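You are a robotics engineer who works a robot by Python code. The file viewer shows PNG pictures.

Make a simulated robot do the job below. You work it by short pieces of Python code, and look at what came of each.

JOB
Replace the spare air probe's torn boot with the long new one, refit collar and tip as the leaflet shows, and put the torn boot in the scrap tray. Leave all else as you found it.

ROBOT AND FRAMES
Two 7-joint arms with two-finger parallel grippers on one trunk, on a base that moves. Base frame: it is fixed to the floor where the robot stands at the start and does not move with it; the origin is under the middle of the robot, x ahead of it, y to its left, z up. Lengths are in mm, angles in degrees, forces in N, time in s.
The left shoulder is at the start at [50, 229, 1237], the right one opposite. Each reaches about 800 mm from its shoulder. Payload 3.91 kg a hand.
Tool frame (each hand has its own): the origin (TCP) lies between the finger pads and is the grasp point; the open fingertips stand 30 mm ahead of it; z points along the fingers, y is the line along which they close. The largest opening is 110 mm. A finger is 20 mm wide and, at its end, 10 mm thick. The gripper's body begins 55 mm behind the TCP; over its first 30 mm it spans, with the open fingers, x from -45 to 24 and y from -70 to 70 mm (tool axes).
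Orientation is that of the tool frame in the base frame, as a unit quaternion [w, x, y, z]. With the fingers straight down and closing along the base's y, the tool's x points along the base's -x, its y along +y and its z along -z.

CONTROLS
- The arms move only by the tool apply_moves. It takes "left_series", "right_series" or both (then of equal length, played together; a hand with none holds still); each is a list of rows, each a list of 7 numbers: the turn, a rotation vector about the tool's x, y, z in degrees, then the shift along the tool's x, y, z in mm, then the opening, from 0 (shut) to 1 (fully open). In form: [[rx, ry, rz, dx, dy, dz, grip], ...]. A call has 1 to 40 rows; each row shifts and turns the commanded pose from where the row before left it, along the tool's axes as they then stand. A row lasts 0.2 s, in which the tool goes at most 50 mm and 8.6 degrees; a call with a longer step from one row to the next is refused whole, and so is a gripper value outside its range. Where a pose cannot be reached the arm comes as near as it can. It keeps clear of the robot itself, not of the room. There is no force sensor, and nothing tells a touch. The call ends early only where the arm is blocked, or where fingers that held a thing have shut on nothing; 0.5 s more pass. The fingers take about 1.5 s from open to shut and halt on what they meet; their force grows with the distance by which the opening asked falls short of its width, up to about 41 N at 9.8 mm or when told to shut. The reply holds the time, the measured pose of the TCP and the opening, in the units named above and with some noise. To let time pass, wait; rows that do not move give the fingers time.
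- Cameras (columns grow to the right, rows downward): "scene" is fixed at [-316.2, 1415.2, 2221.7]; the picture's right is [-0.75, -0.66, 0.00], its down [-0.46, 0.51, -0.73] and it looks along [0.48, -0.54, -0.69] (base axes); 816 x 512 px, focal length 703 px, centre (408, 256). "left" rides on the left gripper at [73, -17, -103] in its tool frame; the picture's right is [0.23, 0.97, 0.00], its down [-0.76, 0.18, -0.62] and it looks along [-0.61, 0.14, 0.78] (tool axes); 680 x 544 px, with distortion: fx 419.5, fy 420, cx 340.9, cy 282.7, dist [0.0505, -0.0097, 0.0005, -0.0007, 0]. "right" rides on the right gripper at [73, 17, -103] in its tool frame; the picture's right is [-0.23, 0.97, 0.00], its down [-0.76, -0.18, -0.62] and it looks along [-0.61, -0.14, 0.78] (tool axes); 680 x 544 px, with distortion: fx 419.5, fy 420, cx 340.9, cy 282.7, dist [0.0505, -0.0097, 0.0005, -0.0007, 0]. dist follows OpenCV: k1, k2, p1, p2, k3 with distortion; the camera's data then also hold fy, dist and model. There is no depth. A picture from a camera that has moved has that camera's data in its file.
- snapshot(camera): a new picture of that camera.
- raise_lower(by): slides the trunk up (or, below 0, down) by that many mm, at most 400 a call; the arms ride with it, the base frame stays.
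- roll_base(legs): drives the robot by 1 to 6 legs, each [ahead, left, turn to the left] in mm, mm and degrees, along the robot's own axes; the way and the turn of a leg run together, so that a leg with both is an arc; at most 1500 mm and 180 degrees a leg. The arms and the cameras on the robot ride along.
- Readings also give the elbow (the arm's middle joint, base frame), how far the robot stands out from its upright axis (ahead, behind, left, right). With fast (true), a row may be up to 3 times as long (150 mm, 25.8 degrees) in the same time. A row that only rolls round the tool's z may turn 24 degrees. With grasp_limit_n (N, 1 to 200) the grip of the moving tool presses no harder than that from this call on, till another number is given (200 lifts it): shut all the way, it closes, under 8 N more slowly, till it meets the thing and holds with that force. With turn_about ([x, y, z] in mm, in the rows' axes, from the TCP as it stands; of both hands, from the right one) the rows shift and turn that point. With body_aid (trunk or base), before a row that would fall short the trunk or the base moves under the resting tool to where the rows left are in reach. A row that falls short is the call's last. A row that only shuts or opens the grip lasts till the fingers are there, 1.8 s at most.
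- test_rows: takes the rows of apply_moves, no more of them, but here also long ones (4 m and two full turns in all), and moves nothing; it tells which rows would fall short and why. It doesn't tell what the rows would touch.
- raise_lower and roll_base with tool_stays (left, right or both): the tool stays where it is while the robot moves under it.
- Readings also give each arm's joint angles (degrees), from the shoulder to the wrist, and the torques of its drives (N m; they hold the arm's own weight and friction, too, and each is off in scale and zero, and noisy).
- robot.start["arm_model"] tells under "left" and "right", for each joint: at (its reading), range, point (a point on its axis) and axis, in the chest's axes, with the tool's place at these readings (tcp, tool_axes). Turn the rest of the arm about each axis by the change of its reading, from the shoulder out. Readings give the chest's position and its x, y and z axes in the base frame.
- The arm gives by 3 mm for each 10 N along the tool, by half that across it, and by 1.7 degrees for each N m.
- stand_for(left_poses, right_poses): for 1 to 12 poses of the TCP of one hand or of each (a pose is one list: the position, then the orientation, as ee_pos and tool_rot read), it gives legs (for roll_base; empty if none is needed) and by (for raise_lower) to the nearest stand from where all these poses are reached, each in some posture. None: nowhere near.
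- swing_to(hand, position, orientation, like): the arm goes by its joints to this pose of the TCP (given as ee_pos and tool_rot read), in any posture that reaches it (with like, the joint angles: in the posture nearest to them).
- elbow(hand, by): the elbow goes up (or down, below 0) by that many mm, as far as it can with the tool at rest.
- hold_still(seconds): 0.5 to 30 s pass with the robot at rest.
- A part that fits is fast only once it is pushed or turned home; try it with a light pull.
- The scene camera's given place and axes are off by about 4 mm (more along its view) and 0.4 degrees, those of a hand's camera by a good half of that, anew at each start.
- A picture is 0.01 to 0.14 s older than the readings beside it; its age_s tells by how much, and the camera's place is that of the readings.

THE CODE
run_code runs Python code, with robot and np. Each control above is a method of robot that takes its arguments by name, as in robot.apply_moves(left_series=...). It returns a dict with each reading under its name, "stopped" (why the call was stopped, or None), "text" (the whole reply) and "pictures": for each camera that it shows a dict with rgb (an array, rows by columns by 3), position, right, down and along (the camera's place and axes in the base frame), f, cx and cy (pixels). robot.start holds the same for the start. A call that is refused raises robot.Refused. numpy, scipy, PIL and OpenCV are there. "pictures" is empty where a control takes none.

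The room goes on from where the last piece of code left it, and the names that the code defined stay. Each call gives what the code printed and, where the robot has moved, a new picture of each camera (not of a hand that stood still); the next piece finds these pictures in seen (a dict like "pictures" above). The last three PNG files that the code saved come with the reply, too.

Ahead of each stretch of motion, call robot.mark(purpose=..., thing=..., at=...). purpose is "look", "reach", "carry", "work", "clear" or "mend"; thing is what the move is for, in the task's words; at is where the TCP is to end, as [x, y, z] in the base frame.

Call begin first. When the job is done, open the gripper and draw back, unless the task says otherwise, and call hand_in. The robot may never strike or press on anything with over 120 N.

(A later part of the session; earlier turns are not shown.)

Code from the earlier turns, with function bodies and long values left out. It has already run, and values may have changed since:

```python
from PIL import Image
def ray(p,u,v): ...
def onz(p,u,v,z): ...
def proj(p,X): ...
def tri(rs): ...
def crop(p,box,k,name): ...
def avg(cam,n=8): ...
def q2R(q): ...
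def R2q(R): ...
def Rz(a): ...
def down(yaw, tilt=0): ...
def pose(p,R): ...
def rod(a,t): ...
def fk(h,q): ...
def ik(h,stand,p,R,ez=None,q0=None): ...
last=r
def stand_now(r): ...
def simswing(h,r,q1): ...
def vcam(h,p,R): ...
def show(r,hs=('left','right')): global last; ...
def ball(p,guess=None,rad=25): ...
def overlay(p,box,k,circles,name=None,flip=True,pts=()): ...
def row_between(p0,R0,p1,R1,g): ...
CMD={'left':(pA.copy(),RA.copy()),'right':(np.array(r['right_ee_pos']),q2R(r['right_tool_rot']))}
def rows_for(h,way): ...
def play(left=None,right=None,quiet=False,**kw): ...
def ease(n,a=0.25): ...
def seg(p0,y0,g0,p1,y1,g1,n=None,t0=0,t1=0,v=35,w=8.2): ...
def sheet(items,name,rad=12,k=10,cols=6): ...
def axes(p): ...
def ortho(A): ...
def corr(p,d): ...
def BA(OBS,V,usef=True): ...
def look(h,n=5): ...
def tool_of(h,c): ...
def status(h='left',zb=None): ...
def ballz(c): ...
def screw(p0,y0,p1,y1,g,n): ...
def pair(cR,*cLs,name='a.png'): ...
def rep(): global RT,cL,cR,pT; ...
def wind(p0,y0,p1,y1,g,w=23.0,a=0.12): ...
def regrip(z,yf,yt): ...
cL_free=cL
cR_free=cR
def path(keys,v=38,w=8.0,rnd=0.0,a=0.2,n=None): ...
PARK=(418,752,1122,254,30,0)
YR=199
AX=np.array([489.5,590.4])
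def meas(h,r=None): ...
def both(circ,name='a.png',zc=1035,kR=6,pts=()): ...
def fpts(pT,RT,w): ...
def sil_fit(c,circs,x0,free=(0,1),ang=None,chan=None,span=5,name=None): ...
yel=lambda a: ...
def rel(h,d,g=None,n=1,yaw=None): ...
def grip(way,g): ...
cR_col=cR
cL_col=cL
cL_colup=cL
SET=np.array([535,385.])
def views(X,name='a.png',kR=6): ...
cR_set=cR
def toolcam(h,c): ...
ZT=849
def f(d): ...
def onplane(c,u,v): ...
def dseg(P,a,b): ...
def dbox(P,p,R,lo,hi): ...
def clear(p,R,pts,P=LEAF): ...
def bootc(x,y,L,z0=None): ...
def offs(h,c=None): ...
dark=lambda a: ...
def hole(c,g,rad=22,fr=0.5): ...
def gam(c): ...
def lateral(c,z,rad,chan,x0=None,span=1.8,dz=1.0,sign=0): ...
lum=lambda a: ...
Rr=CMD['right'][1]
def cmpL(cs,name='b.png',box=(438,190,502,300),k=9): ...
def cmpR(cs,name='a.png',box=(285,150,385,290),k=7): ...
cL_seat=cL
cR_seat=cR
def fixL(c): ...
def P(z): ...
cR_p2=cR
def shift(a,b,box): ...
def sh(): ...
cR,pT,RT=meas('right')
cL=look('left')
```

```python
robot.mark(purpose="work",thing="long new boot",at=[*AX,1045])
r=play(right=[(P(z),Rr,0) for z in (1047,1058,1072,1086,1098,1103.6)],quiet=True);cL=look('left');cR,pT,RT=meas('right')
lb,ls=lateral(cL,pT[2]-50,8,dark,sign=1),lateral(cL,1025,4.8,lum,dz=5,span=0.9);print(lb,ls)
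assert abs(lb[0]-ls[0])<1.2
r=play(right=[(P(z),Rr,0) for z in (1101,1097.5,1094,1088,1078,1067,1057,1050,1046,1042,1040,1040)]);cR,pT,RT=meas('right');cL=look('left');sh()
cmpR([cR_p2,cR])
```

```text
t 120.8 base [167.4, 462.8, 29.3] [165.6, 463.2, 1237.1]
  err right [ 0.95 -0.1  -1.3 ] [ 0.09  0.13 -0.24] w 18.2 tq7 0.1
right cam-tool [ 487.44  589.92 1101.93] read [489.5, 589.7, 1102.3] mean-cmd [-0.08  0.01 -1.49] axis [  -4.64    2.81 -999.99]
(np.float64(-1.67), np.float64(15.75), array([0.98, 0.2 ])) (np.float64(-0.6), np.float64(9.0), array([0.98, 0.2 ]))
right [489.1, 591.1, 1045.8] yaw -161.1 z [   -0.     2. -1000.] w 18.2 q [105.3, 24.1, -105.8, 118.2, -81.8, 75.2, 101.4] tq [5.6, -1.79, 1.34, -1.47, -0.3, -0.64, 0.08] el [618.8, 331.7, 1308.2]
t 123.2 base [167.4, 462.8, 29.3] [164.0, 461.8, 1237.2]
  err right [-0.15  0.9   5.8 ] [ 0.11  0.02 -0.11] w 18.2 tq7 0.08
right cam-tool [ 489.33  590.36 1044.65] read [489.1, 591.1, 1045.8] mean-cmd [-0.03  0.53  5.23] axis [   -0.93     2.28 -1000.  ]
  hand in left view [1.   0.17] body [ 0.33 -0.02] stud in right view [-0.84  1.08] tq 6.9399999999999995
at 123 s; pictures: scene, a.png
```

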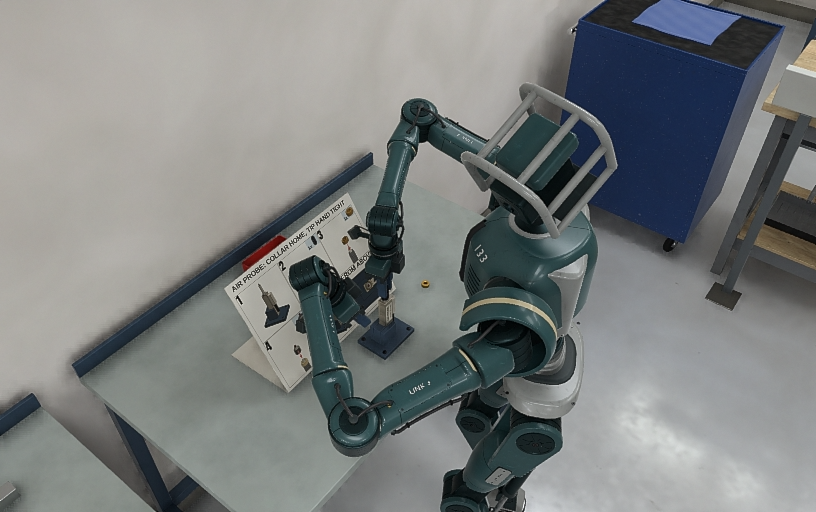

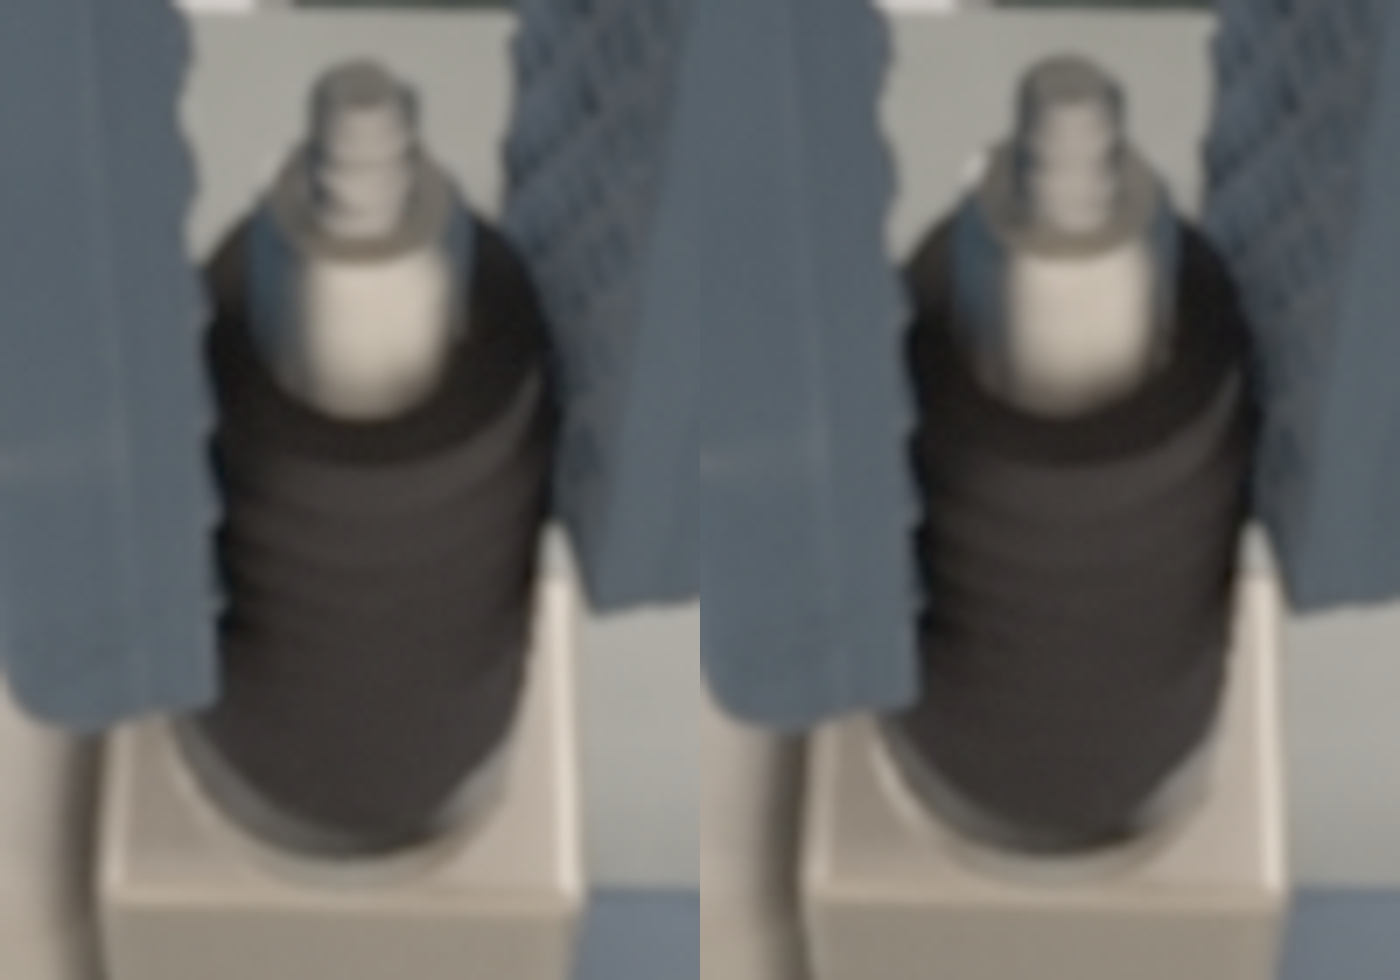

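```python
robot.mark(purpose="clear",thing="long new boot",at=[*AX,1100])
g=32/110
r=play(right=[(P(1044.5),Rr,0),(P(1044.5),Rr,g)],quiet=True)
cR=look('right');cR_rel=cR
robot.mark(purpose="reach",thing="collar",at=[535.4,386.7,882])
p1=CMD['right'][0]
way=path([(*p1,YR,0,g),(p1[0],p1[1],1108,YR,0,g),(528,420,1090,YR-8,0,g),(*SET,960,YR-15,0,g),(*SET,903,YR-15,0,g)],rnd=[15,80,30],v=40)
r=play(right=way);cR,pT,RT=meas('right');cL=look('left');cL_newboot=cL
fit=sil_fit(cR,[(ZT,10.5),(ZT+9.6,10.5)],(535.4,386.7),chan=yel,span=7);print(fit,fit[0]-pT[:2])
cmpL([cL_colup,cL],box=(438,190,502,290))
```

```text
t 123.9 base [167.4, 462.8, 29.3] [165.1, 462.9, 1237.3]
  err right [ 1.35  0.6  -1.5 ] [ 0.11  0.02 -0.11] w 32.2 tq7 0.05
right [535.1, 386.7, 901.2] yaw -176.0 z [   -4.    -6. -1000.] w 32.2 q [87.8, 64.8, -122.9, 133.2, -115.9, 66.2, 99.5] tq [6.72, 0.09, 4.23, 0.54, -0.09, -0.06, 0.05] el [582.2, 122.9, 1223.9]
t 126.8 base [167.4, 462.8, 29.3] [165.4, 463.1, 1237.0]
  err right [ 0.1  1.7 -1.8] [-0.35  0.22  0.01] w 32.2 tq7 0.05
right cam-tool [534.82 387.04 901.92] read [535.1, 386.7, 901.2] mean-cmd [-0.04  1.87 -1.44] axis [  -4.75   -2.89 -999.98]
(array([534.13, 386.49]), np.float64(0.0), np.float64(-0.08289607395850525), np.float64(0.6164932991744713)) [-0.69 -0.55]
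at 127 s; pictures: scene, right, b.png
```

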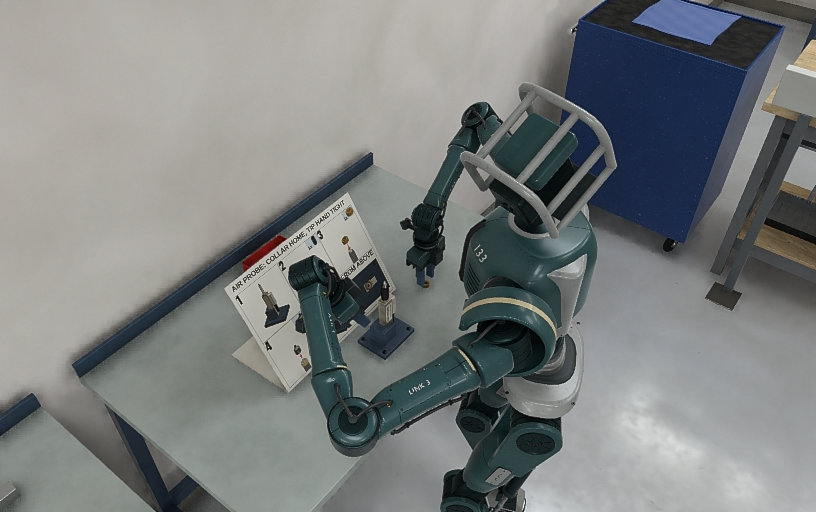

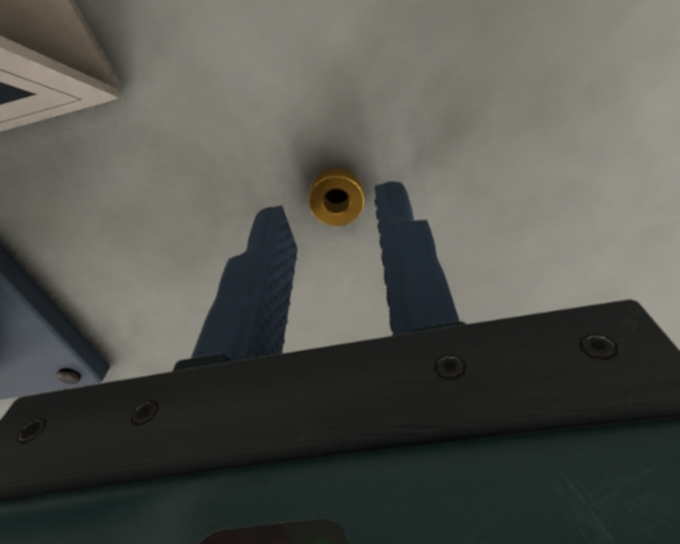

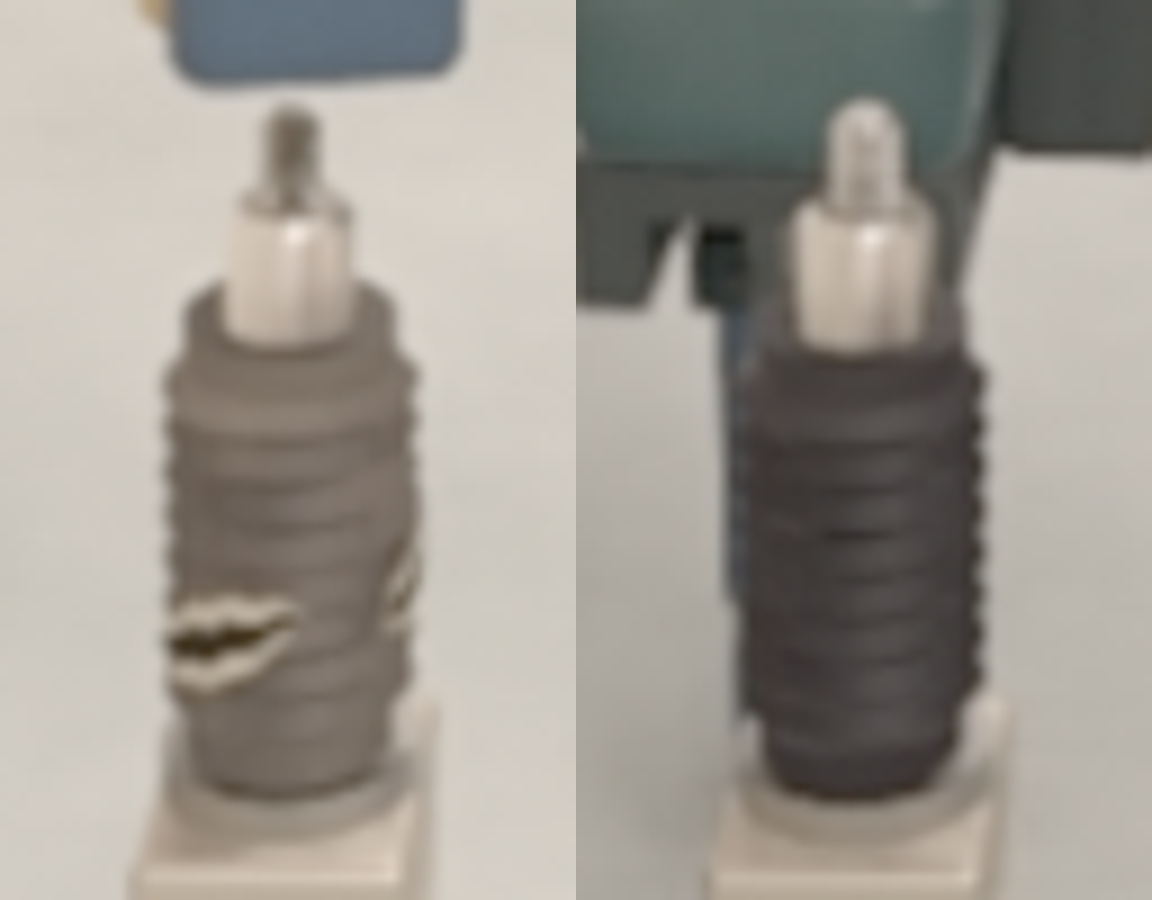

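```python
r=play(right=rel('right',(-0.2,-0.5,-20),28/110,4));cR,pT,RT=meas('right')
A2=np.r_[45:136:6,225:316:6]
f2=sil_fit(toolcam('right',cR),[(22.7,10.5),(32.3,10.5)],(0,0),chan=yel,ang=A2);print(f2)
assert np.abs(f2[0]).max()<1.5
r=play(right=rel('right',(0,0,0),0,1));cR,pT,RT=meas('right');cR_cg=cR
print(sil_fit(toolcam('right',cR),[(22.7,10.5),(32.3,10.5)],(0,0),chan=yel,ang=A2))
cmpR([cR_set,cR],box=(285,170,385,270))
```

```text
right [534.2, 385.2, 881.0] yaw -176.0 z [   -4.    -6. -1000.] w 29.1 q [84.6, 63.7, -123.7, 131.1, -119.1, 64.0, 100.2] tq [7.06, 0.09, 3.9, 1.05, -0.1, -0.09, 0.08] el [583.7, 124.9, 1212.5]
t 127.8 base [167.4, 462.8, 29.3] [165.3, 463.1, 1237.0]
  err right [-0.6  0.7 -2. ] [-0.35  0.22  0.01] w 29.1 tq7 0.08
right cam-tool [533.57 384.34 880.38] read [534.2, 385.2, 881.0] mean-cmd [-0.91  0.27 -2.31] axis [  -2.95   -3.14 -999.99]
(array([ 0.77, -1.32]), np.float64(0.0), np.float64(-0.11194432409411555), np.float64(0.1906389665869281))
right [534.1, 385.1, 881.1] yaw -176.0 z [    0.     0. -1000.] w 20.6 q [84.5, 63.9, -123.7, 131.3, -119.6, 63.9, 100.5] tq [7.42, -0.32, 4.1, 0.82, -0.01, -0.04, 0.01] el [584.5, 122.1, 1211.1]
t 128.4 base [167.4, 462.8, 29.3] [165.3, 463.1, 1237.0]
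  err right [-0.7  0.6 -1.9] [0.   0.   0.01] w 20.6 tq7 0.01
right cam-tool [533.03 385.39 881.02] read [534.1, 385.1, 881.1] mean-cmd [-1.24  0.74 -1.94] axis [   -1.61     0.06 -1000.  ]
(array([0.76, 0.02]), np.float64(0.0), np.float64(-0.10465247151980528), np.float64(0.19918194321513144))
at 128 s; pictures: scene, right, a.png
```

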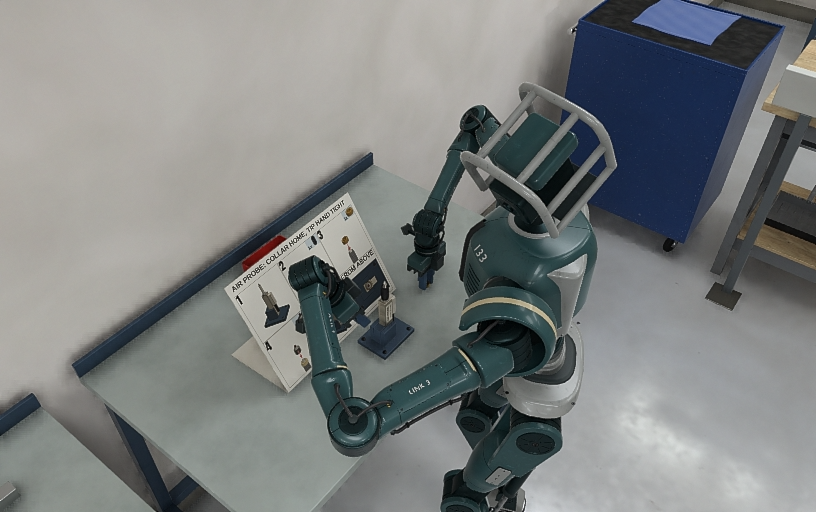

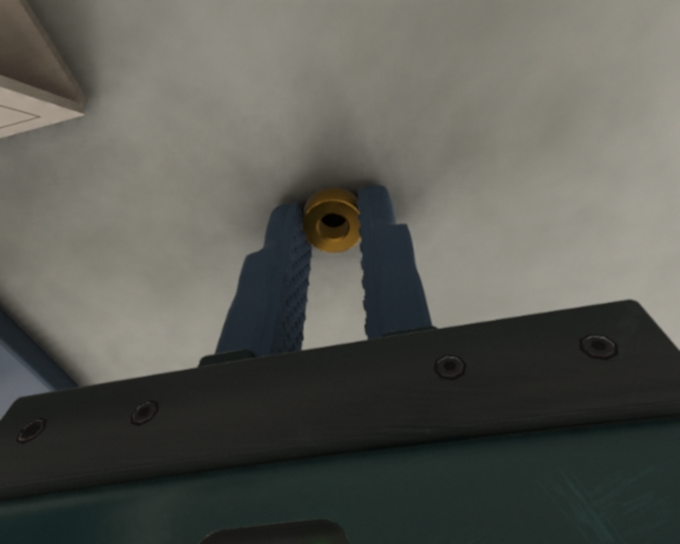

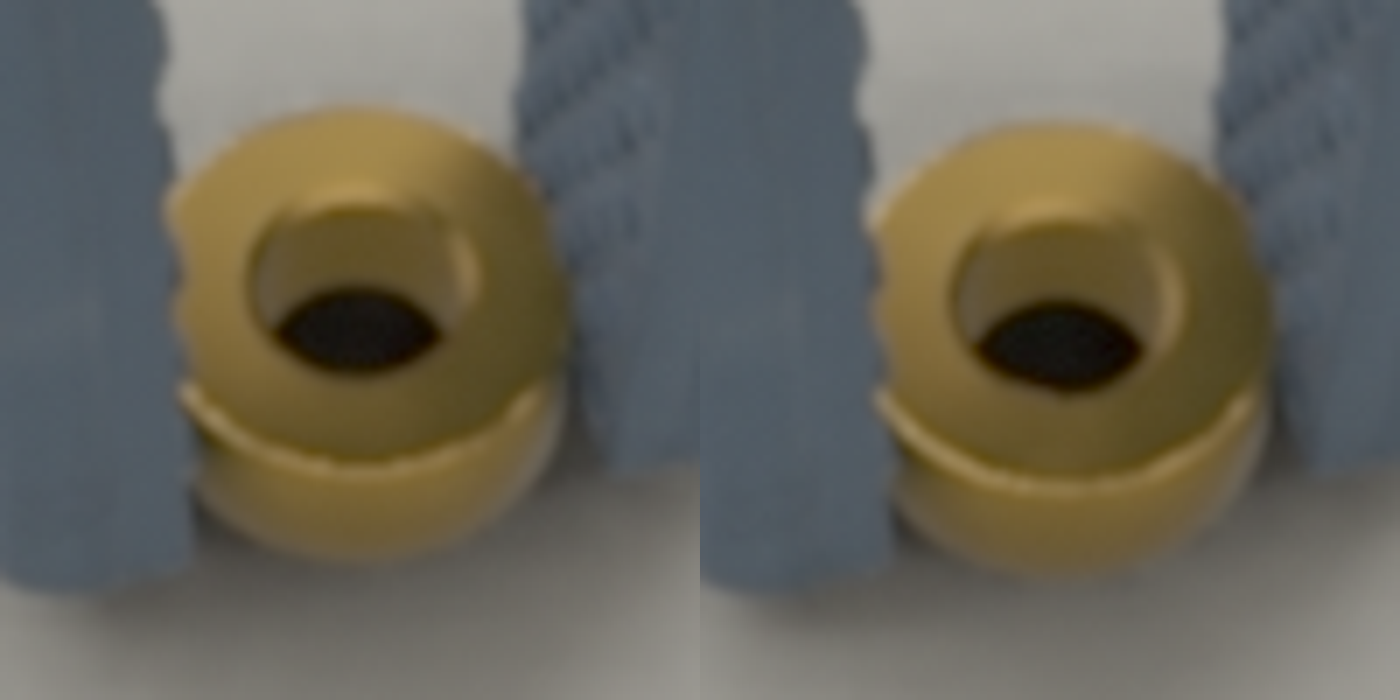

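```python
p1=CMD['right'][0];H=np.array([489.1,590.2])
way=path([(*p1,YR-15,0,0),(p1[0],p1[1],960,YR-15,0,0),(528,420,1100,YR-8,0,0),(*H,1112,YR,0,0),(*H,1092,YR,0,0)],rnd=[30,80,12],v=40)
way+=[(np.array([*H,z]),Rr,0) for z in (1088,1084.5,1081.5)]
robot.mark(purpose="carry",thing="collar",at=[*AX,1066])
r=play(right=way);cR,pT,RT=meas('right');cL=look('left')
print(sil_fit(toolcam('right',cR),[(22.7,10.5),(32.3,10.5)],(0,0),chan=yel,ang=A2))
cmpL([cL_col,cL],box=(438,200,502,310));cmpR([cR_col,cR],box=(285,125,385,265))
```

```text
right [490.2, 592.3, 1080.7] yaw -161.1 z [    1.    -4. -1000.] w 20.3 q [107.5, 25.0, -101.2, 117.6, -77.4, 79.8, 100.3] tq [10.79, -0.45, 5.41, -1.93, -0.08, -0.1, 0.09] el [617.0, 323.9, 1321.2]
t 131.7 base [167.4, 462.8, 29.3] [164.2, 462.6, 1237.3]
  err right [ 1.1  2.1 -0.8] [-0.23 -0.04 -0.11] w 20.3 tq7 0.09
right cam-tool [ 490.39  591.74 1078.93] read [490.2, 592.3, 1080.7] mean-cmd [ 1.19  1.82 -1.69] axis [  -1.34   -3.37 -999.99]
(array([ 0.94, -0.  ]), np.float64(0.0), np.float64(-0.05701338522835997), np.float64(0.1250758831025211))
at 132 s; pictures: scene, right, b.png, a.png
```

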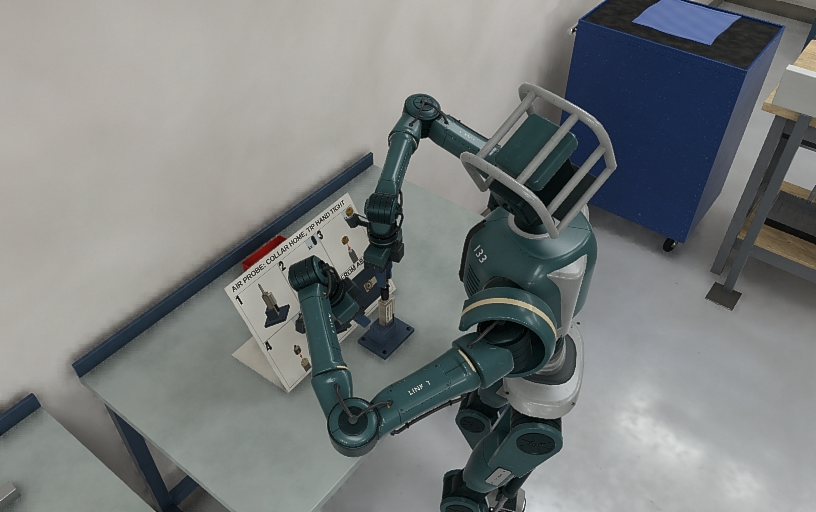

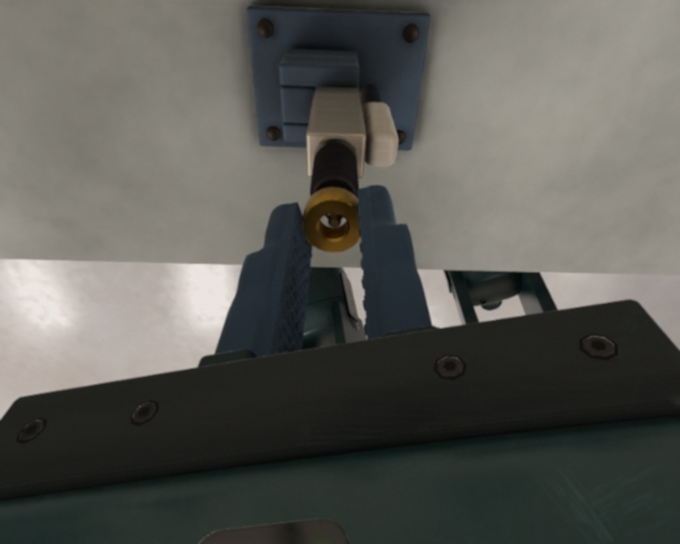

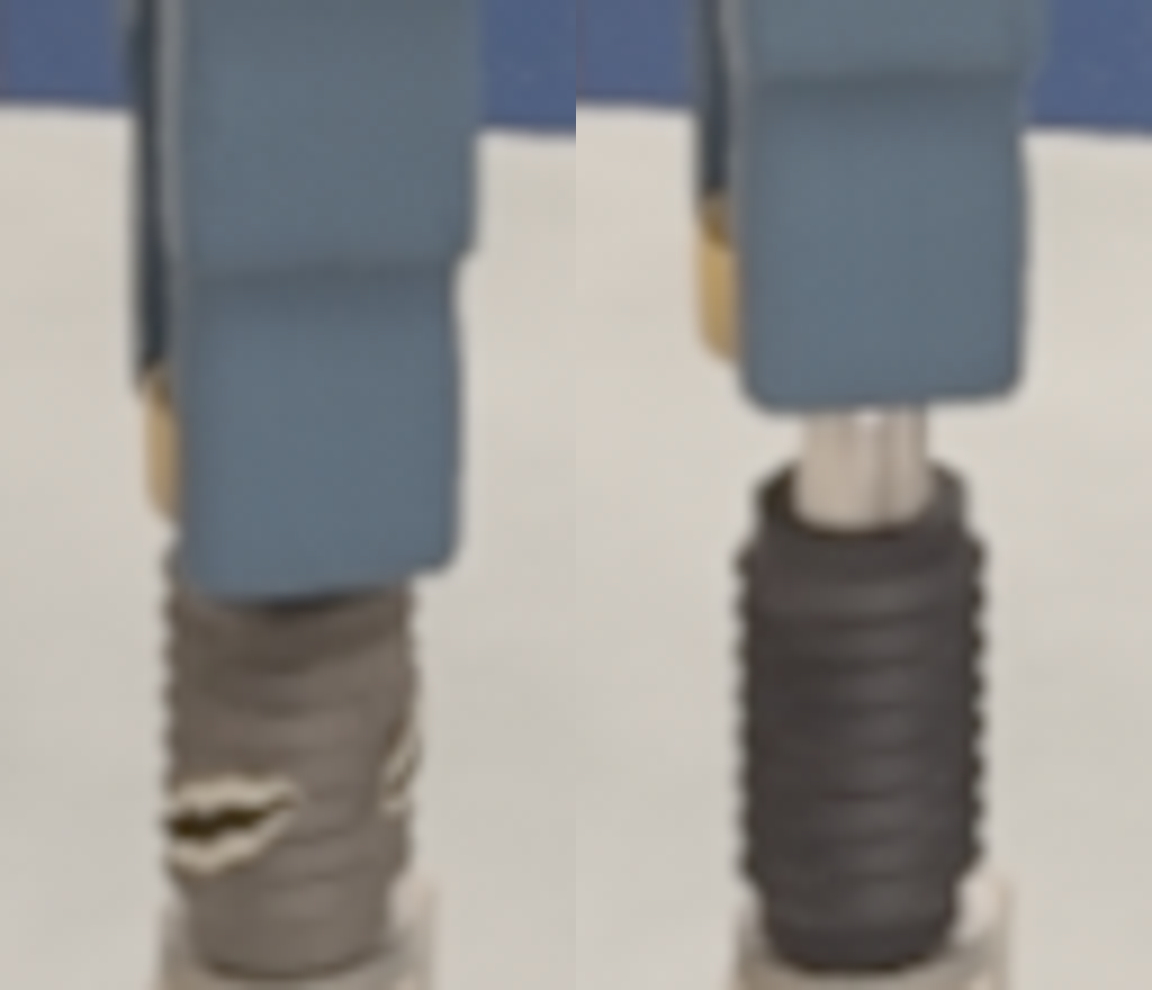

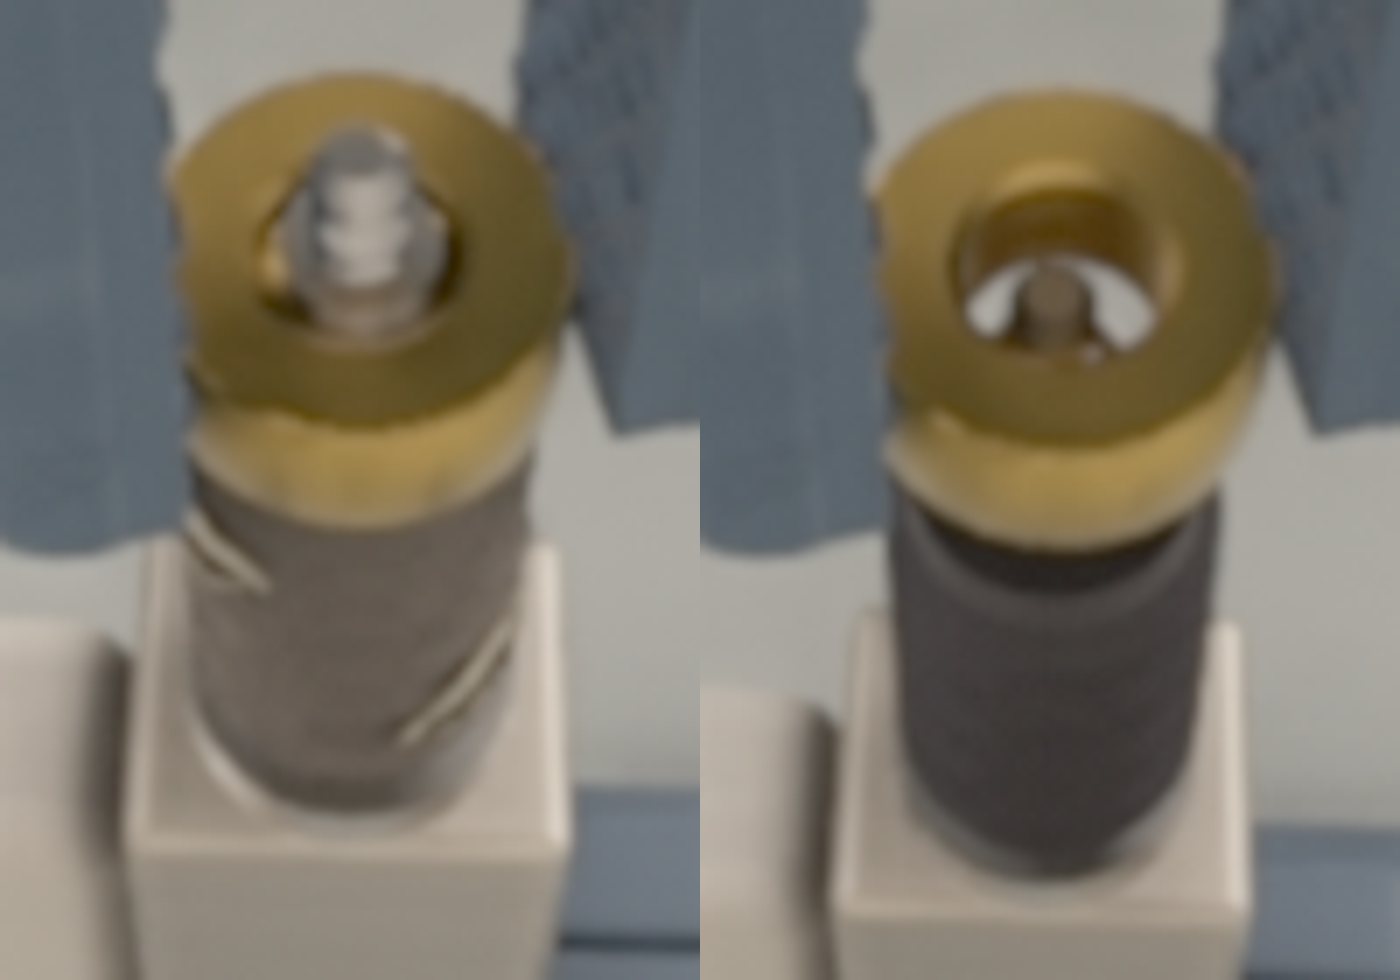

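```python
H=H+[-1.1,-0.55]
robot.mark(purpose="work",thing="collar",at=[*AX,1066])
r=play(right=[(np.array([*H,z]),Rr,0) for z in (1080.5,1078.5,1076,1073,1070,1067.5,1065)]);cR,pT,RT=meas('right');cL=look('left');cR_c1=cR;cL_c1=cL
print(sil_fit(toolcam('right',cR),[(22.7,10.5),(32.3,10.5)],(0,0),chan=yel,ang=A2))
cmpL([cL_col,cL],box=(438,200,502,310));cmpR([cR_col,cR],box=(285,125,385,265))
```

```text
right [489.5, 591.7, 1066.0] yaw -161.1 z [    2.    -2. -1000.] w 20.3 q [106.6, 24.6, -103.2, 118.3, -79.5, 77.8, 101.1] tq [8.73, -1.01, 3.79, -2.04, -0.06, -0.08, 0.01] el [618.8, 326.4, 1315.2]
t 133.3 base [167.4, 462.8, 29.3] [164.7, 463.1, 1236.8]
  err right [1.5  2.05 1.  ] [-0.09 -0.13 -0.11] w 20.3 tq7 0.01
right cam-tool [ 488.86  591.43 1065.16] read [489.5, 591.7, 1066.0] mean-cmd [1.18 1.91 0.58] axis [   -0.59    -2.63 -1000.  ]
(array([ 0.97, -0.  ]), np.float64(0.0), np.float64(-0.0692173872896996), np.float64(0.1476378765189503))
at 133 s; pictures: scene, right, b.png, a.png
```

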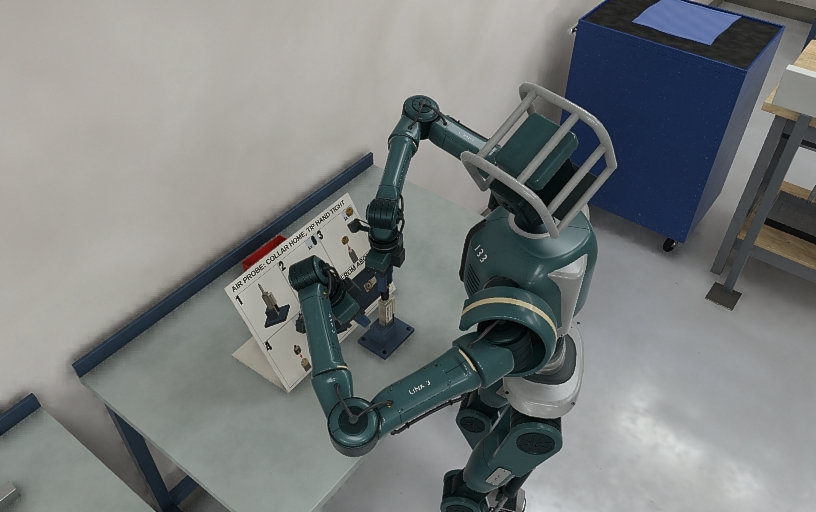

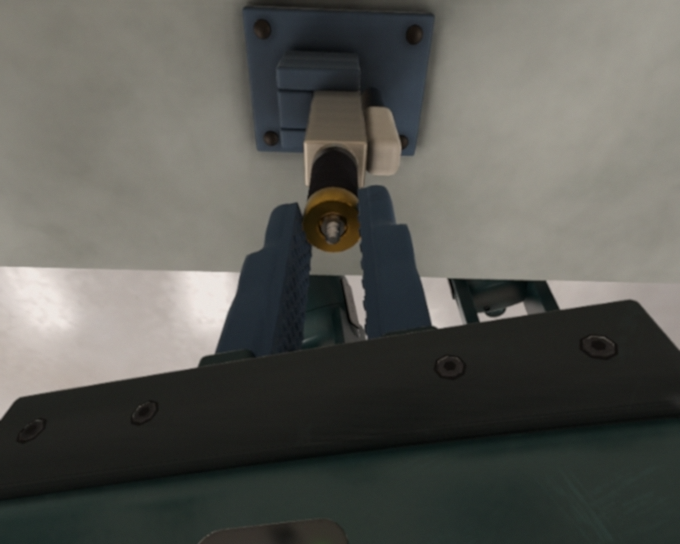

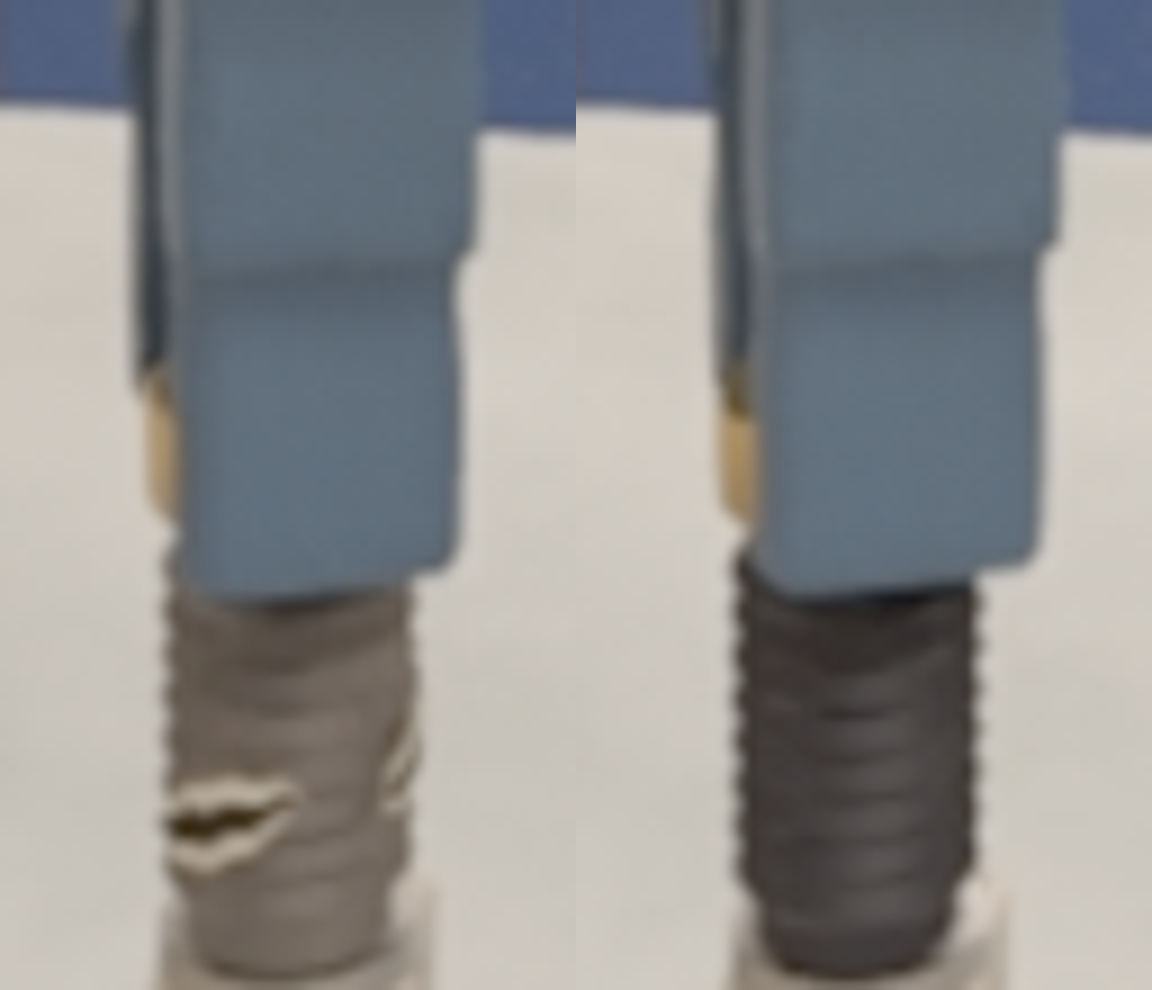

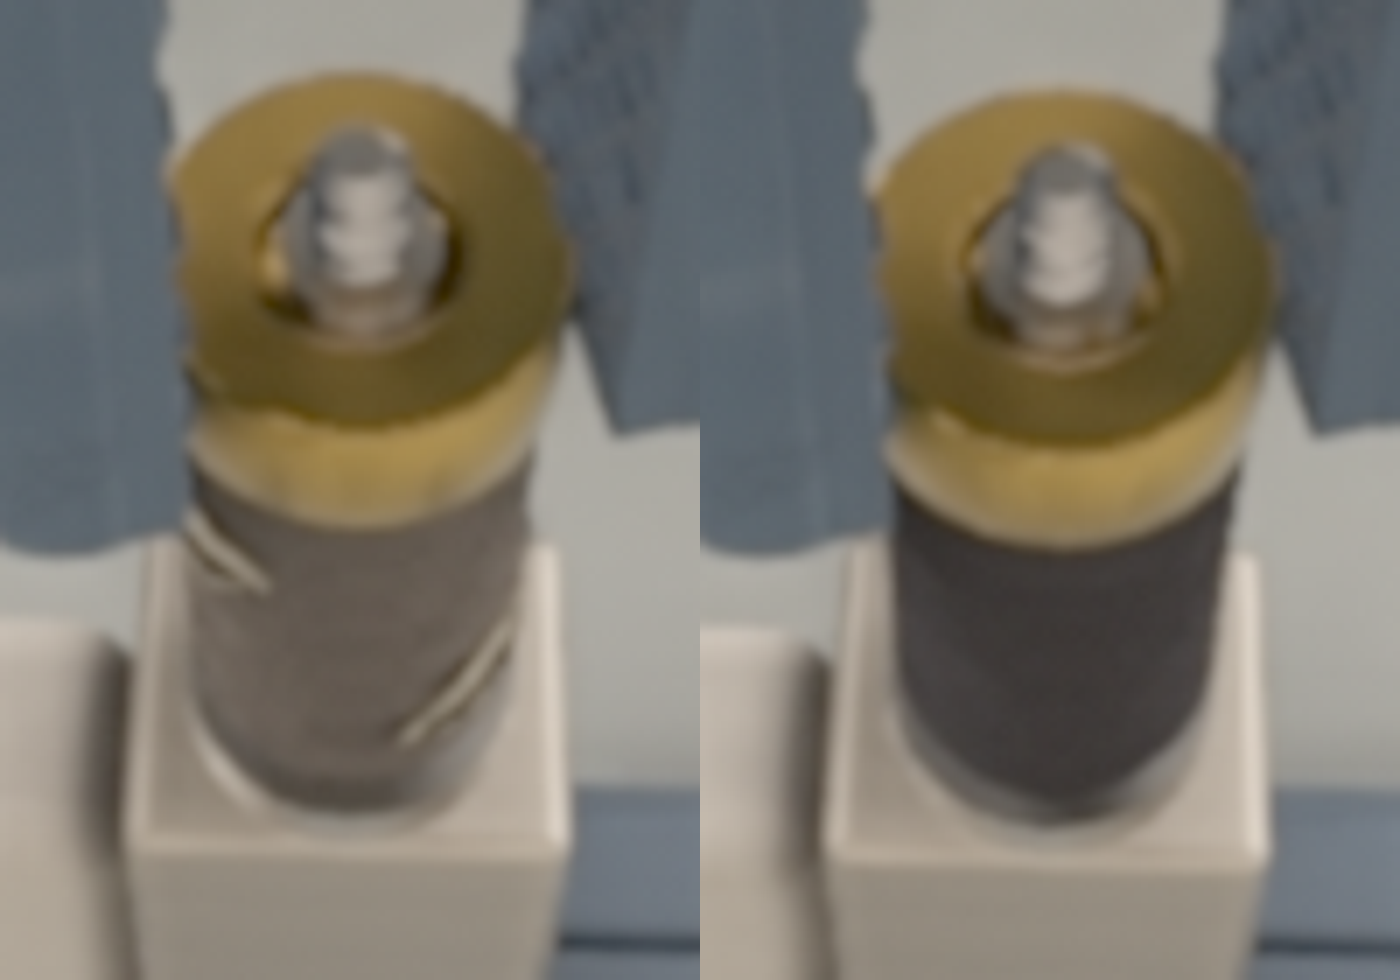

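```python
def sh2(): print('  probe in right view',shift(cR_c1,cR,(296,90,375,175)),'collar',shift(cR_c1,cR,(306,186,360,212)),'hand in left view',shift(cL_c1,cL,(445,240,492,285)),'body',shift(cL_c1,cL,(450,180,492,215)),'tq',last['right_joint torques'][0]+last['right_joint torques'][2])
r=play(right=[(np.array([*H,z]),Rr,0) for z in (1062,1059,1058,1058)]);cR=look('right');cL=look('left');cR_c2=cR;cL_c2=cL;sh2()
r=play(right=[(np.array([*H,z]),Rr,0) for z in (1062,1066,1068,1069)]);cR=look('right');cL=look('left');sh2()
cmpL([cL_c1,cL_c2,cL],box=(438,200,502,310));cmpR([cR_c1,cR_c2,cR],box=(285,125,385,265),k=6)
```

```text
right [489.4, 591.7, 1065.9] yaw -161.1 z [    6.     1. -1000.] w 20.3 q [106.5, 24.6, -103.2, 118.3, -79.8, 77.8, 101.3] tq [4.59, -2.19, -0.29, -0.47, 0.07, -0.66, 0.09] el [618.7, 327.1, 1313.5]
t 134.2 base [167.4, 462.8, 29.3] [164.2, 462.6, 1236.9]
  err right [1.4  2.05 7.9 ] [ 0.06 -0.34 -0.11] w 20.3 tq7 0.09
  probe in right view [0.31 0.73] collar [ 0.12 -0.01] hand in left view [ 0.64 -0.05] body [ 0.64 -0.03] tq 4.3
right [489.5, 591.7, 1065.9] yaw -161.1 z [    2.    -2. -1000.] w 20.3 q [106.6, 24.7, -103.0, 118.5, -79.5, 77.9, 101.3] tq [12.35, 0.38, 6.89, -1.34, 0.48, 0.25, 0.1] el [619.9, 325.6, 1315.1]
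t 135.1 base [167.3, 462.8, 29.3] [165.7, 463.0, 1237.8]
  err right [ 1.5   2.05 -3.1 ] [-0.09 -0.13 -0.11] w 20.3 tq7 0.1
  probe in right view [-0.05  0.09] collar [-0.01  0.06] hand in left view [-0.57  0.32] body [-0.5   0.44] tq 19.24
at 135 s; pictures: scene, b.png, a.png
```

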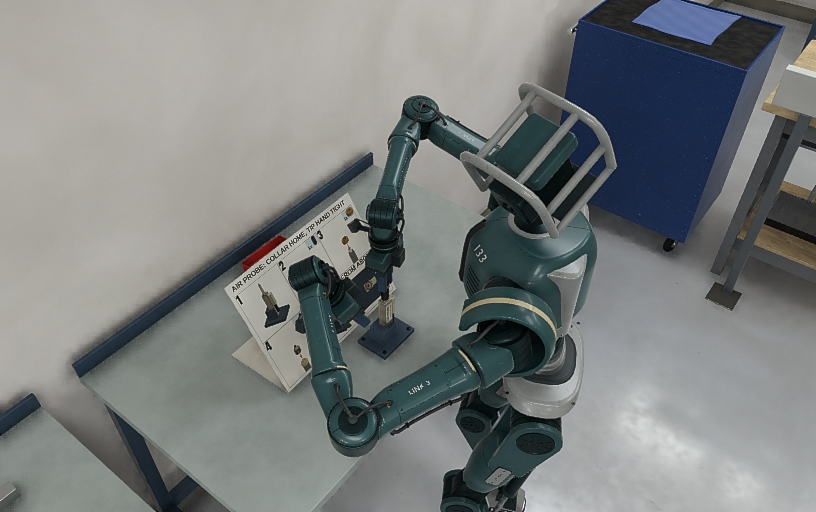

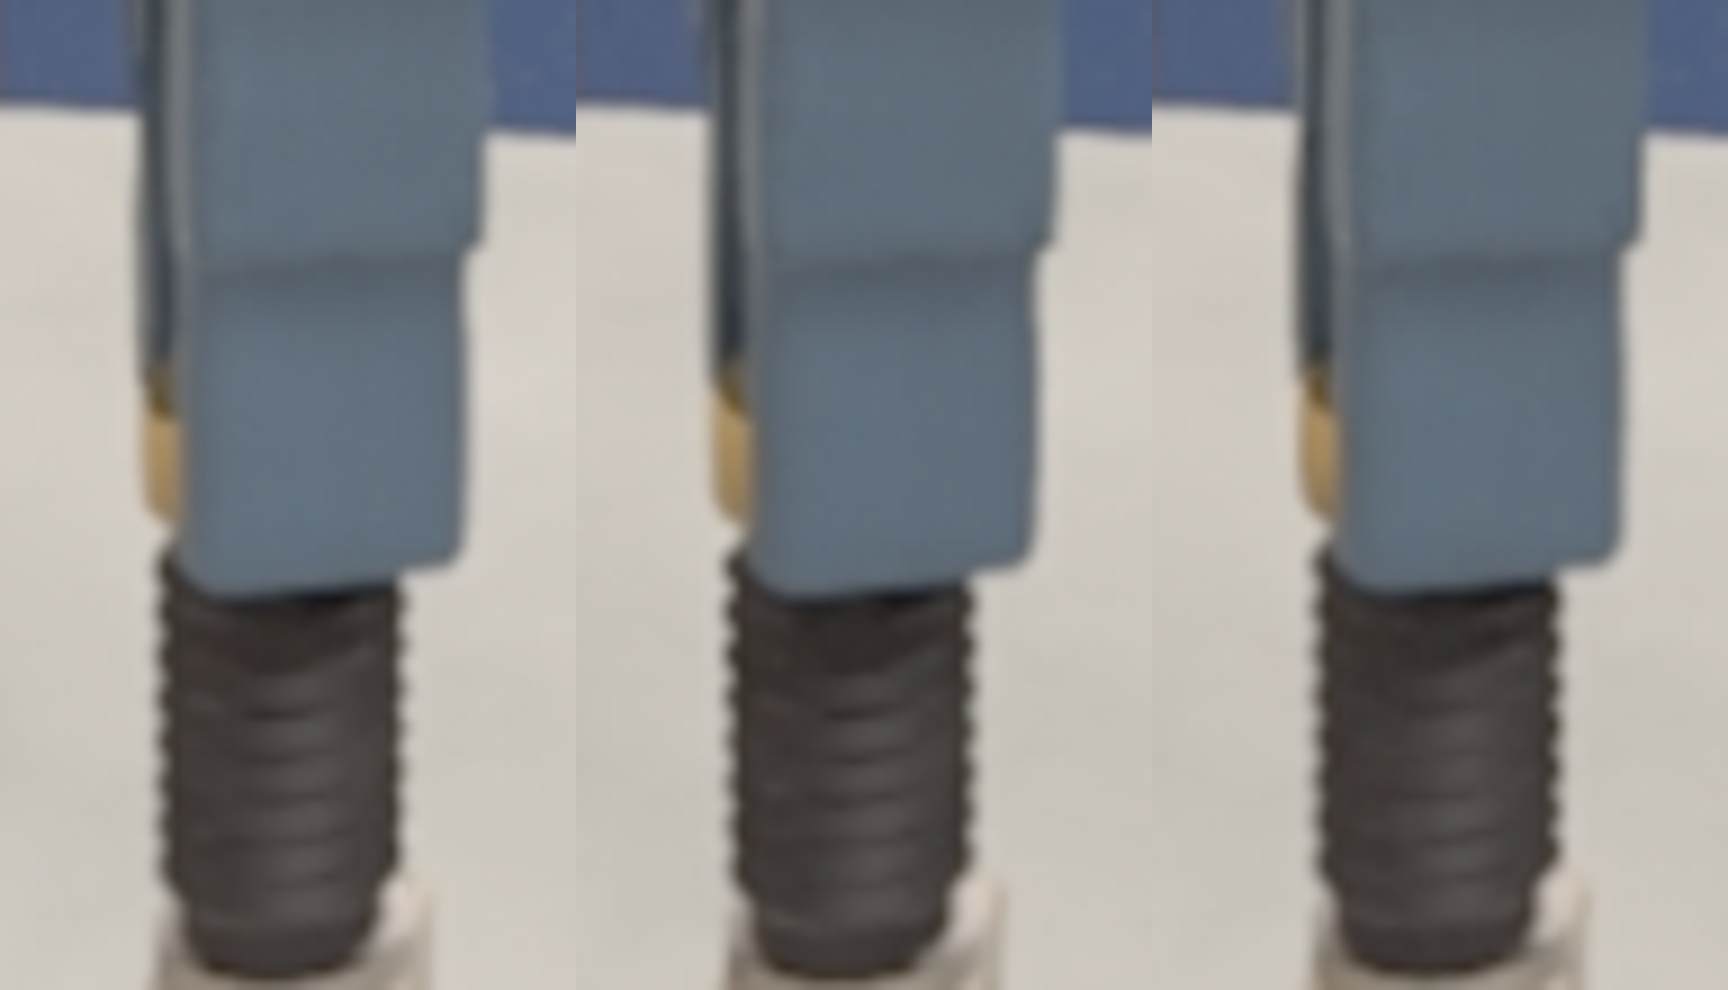

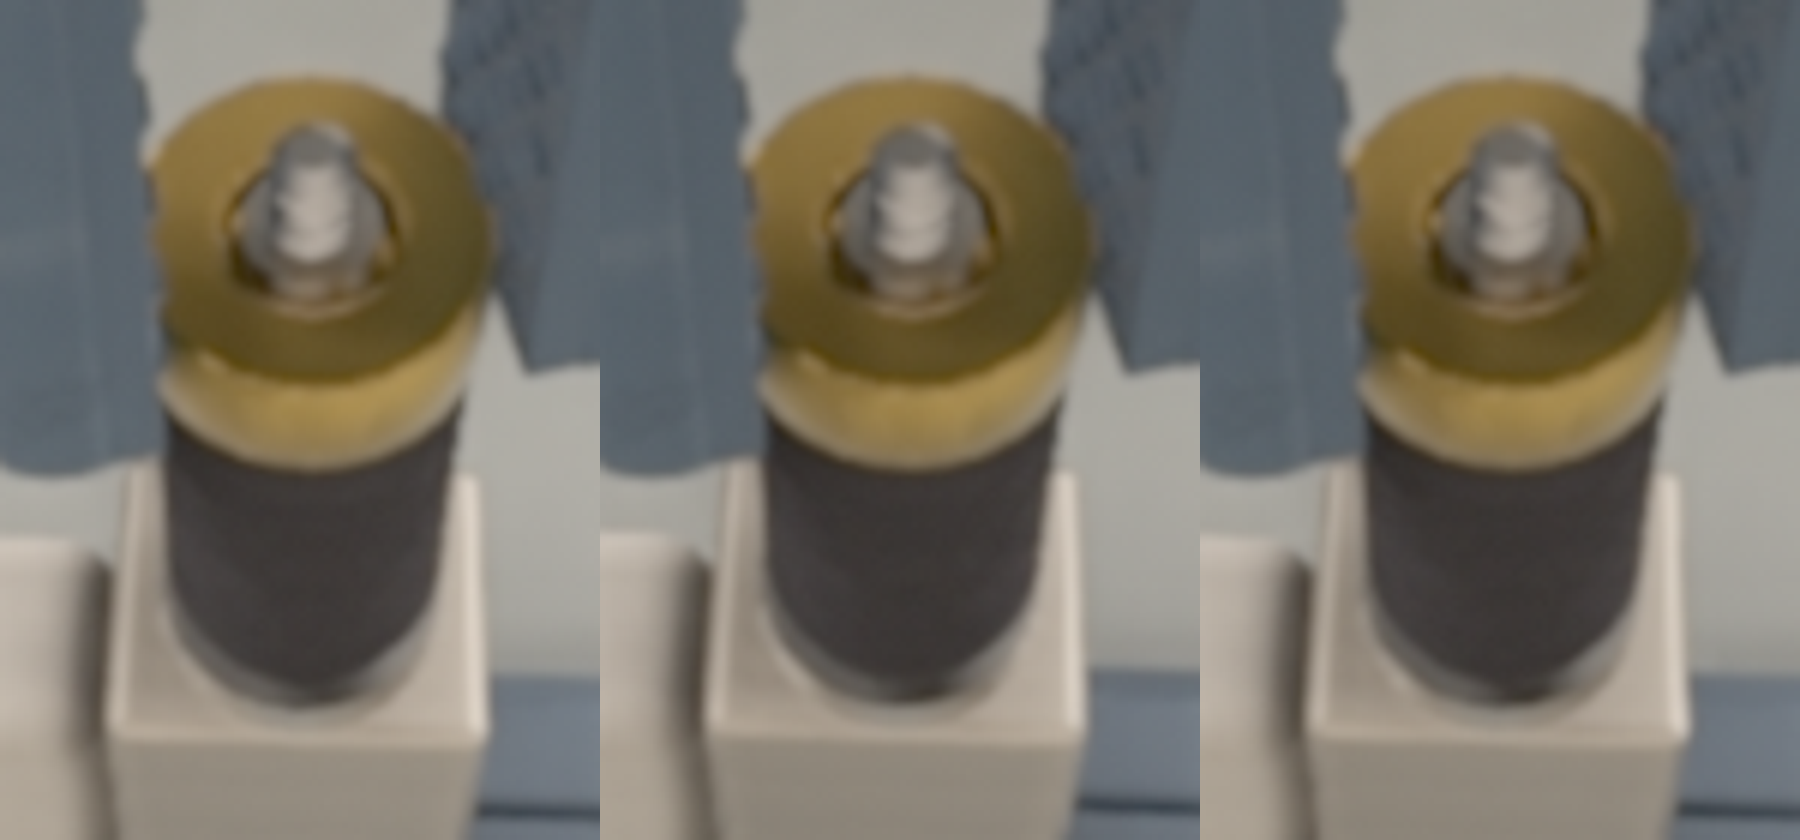

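```python
g=34/110
robot.mark(purpose="clear",thing="collar",at=[612,474,1131])
r=play(right=[(np.array([*H,1066.3]),Rr,0),(np.array([*H,1066.3]),Rr,g)],quiet=True)
p1=CMD['right'][0]
wr=path([(*p1,YR,0,g),(p1[0],p1[1],1120,YR,0,g),(612,474,1132,148.5,35,1)],rnd=25,v=30,w=7)
HL=np.array([489.7,590.5])
wl=path([PARK,(*HL,1120,277,0,0),(*HL,1086,277,0,0)],rnd=22,v=28)
print(len(wr),len(wl))
k=len(wr)-5
wl=[(CMD['left'][0],CMD['left'][1],0)]*k+wl
robot.mark(purpose="carry",thing="tip",at=[*HL,1080])
r=play(left=wl,right=wr)
cL,pT,RT=meas('left');cR=look('right');print(ball(cL,(340,251)))
Image.fromarray(np.hstack([overlay(gam(c),(280,160,360,300),7,[]) for c in (cR_free,cR)])).save('b.png')
Image.fromarray(np.hstack([overlay(gam(c),(295,100,390,270),6,[]) for c in (cL_free,cL)])).save('a.png')
```

```text
t 135.8 base [167.3, 462.8, 29.3] [165.5, 462.7, 1238.2]
  err right [-0.2  -0.15  0.4 ] [ 0.04 -0.23 -0.11] w 34.3 tq7 0.0
12 9
left [489.0, 591.0, 1087.4] yaw -82.8 z [    1.     4. -1000.] w 17.8 q [91.0, 7.9, -83.5, 104.5, -87.4, 96.3, 164.7] tq [12.28, 0.82, 5.59, 0.7, 0.02, 0.03, -0.06] el [356.3, 860.0, 1245.3]
right [612.7, 474.3, 1130.4] yaw 148.3 z [-486.  295. -823.] w 109.9 q [104.5, 60.7, -99.4, 103.4, -48.4, 84.1, 101.7] tq [9.92, -1.86, 5.97, -1.65, 0.49, -0.17, 0.03] el [589.7, 140.8, 1275.9]
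t 139.5 base [167.4, 462.8, 29.3] [165.5, 462.7, 1237.3]
  err left [-0.7  0.5  1.4] [ 0.25 -0.07  0.22] w 17.8 tq7 -0.06
  err right [ 0.7  0.3 -1.6] [-0.39 -0.17 -0.05] w 109.9 tq7 0.03
left cam-tool [ 487.85  591.07 1088.65] read [489.0, 591.0, 1087.4] mean-cmd [-1.27  0.53  2.03] axis [   2.7     1.69 -999.99]
[340.33 250.74]
at 139 s; pictures: scene, right, left, b.png, a.png
```

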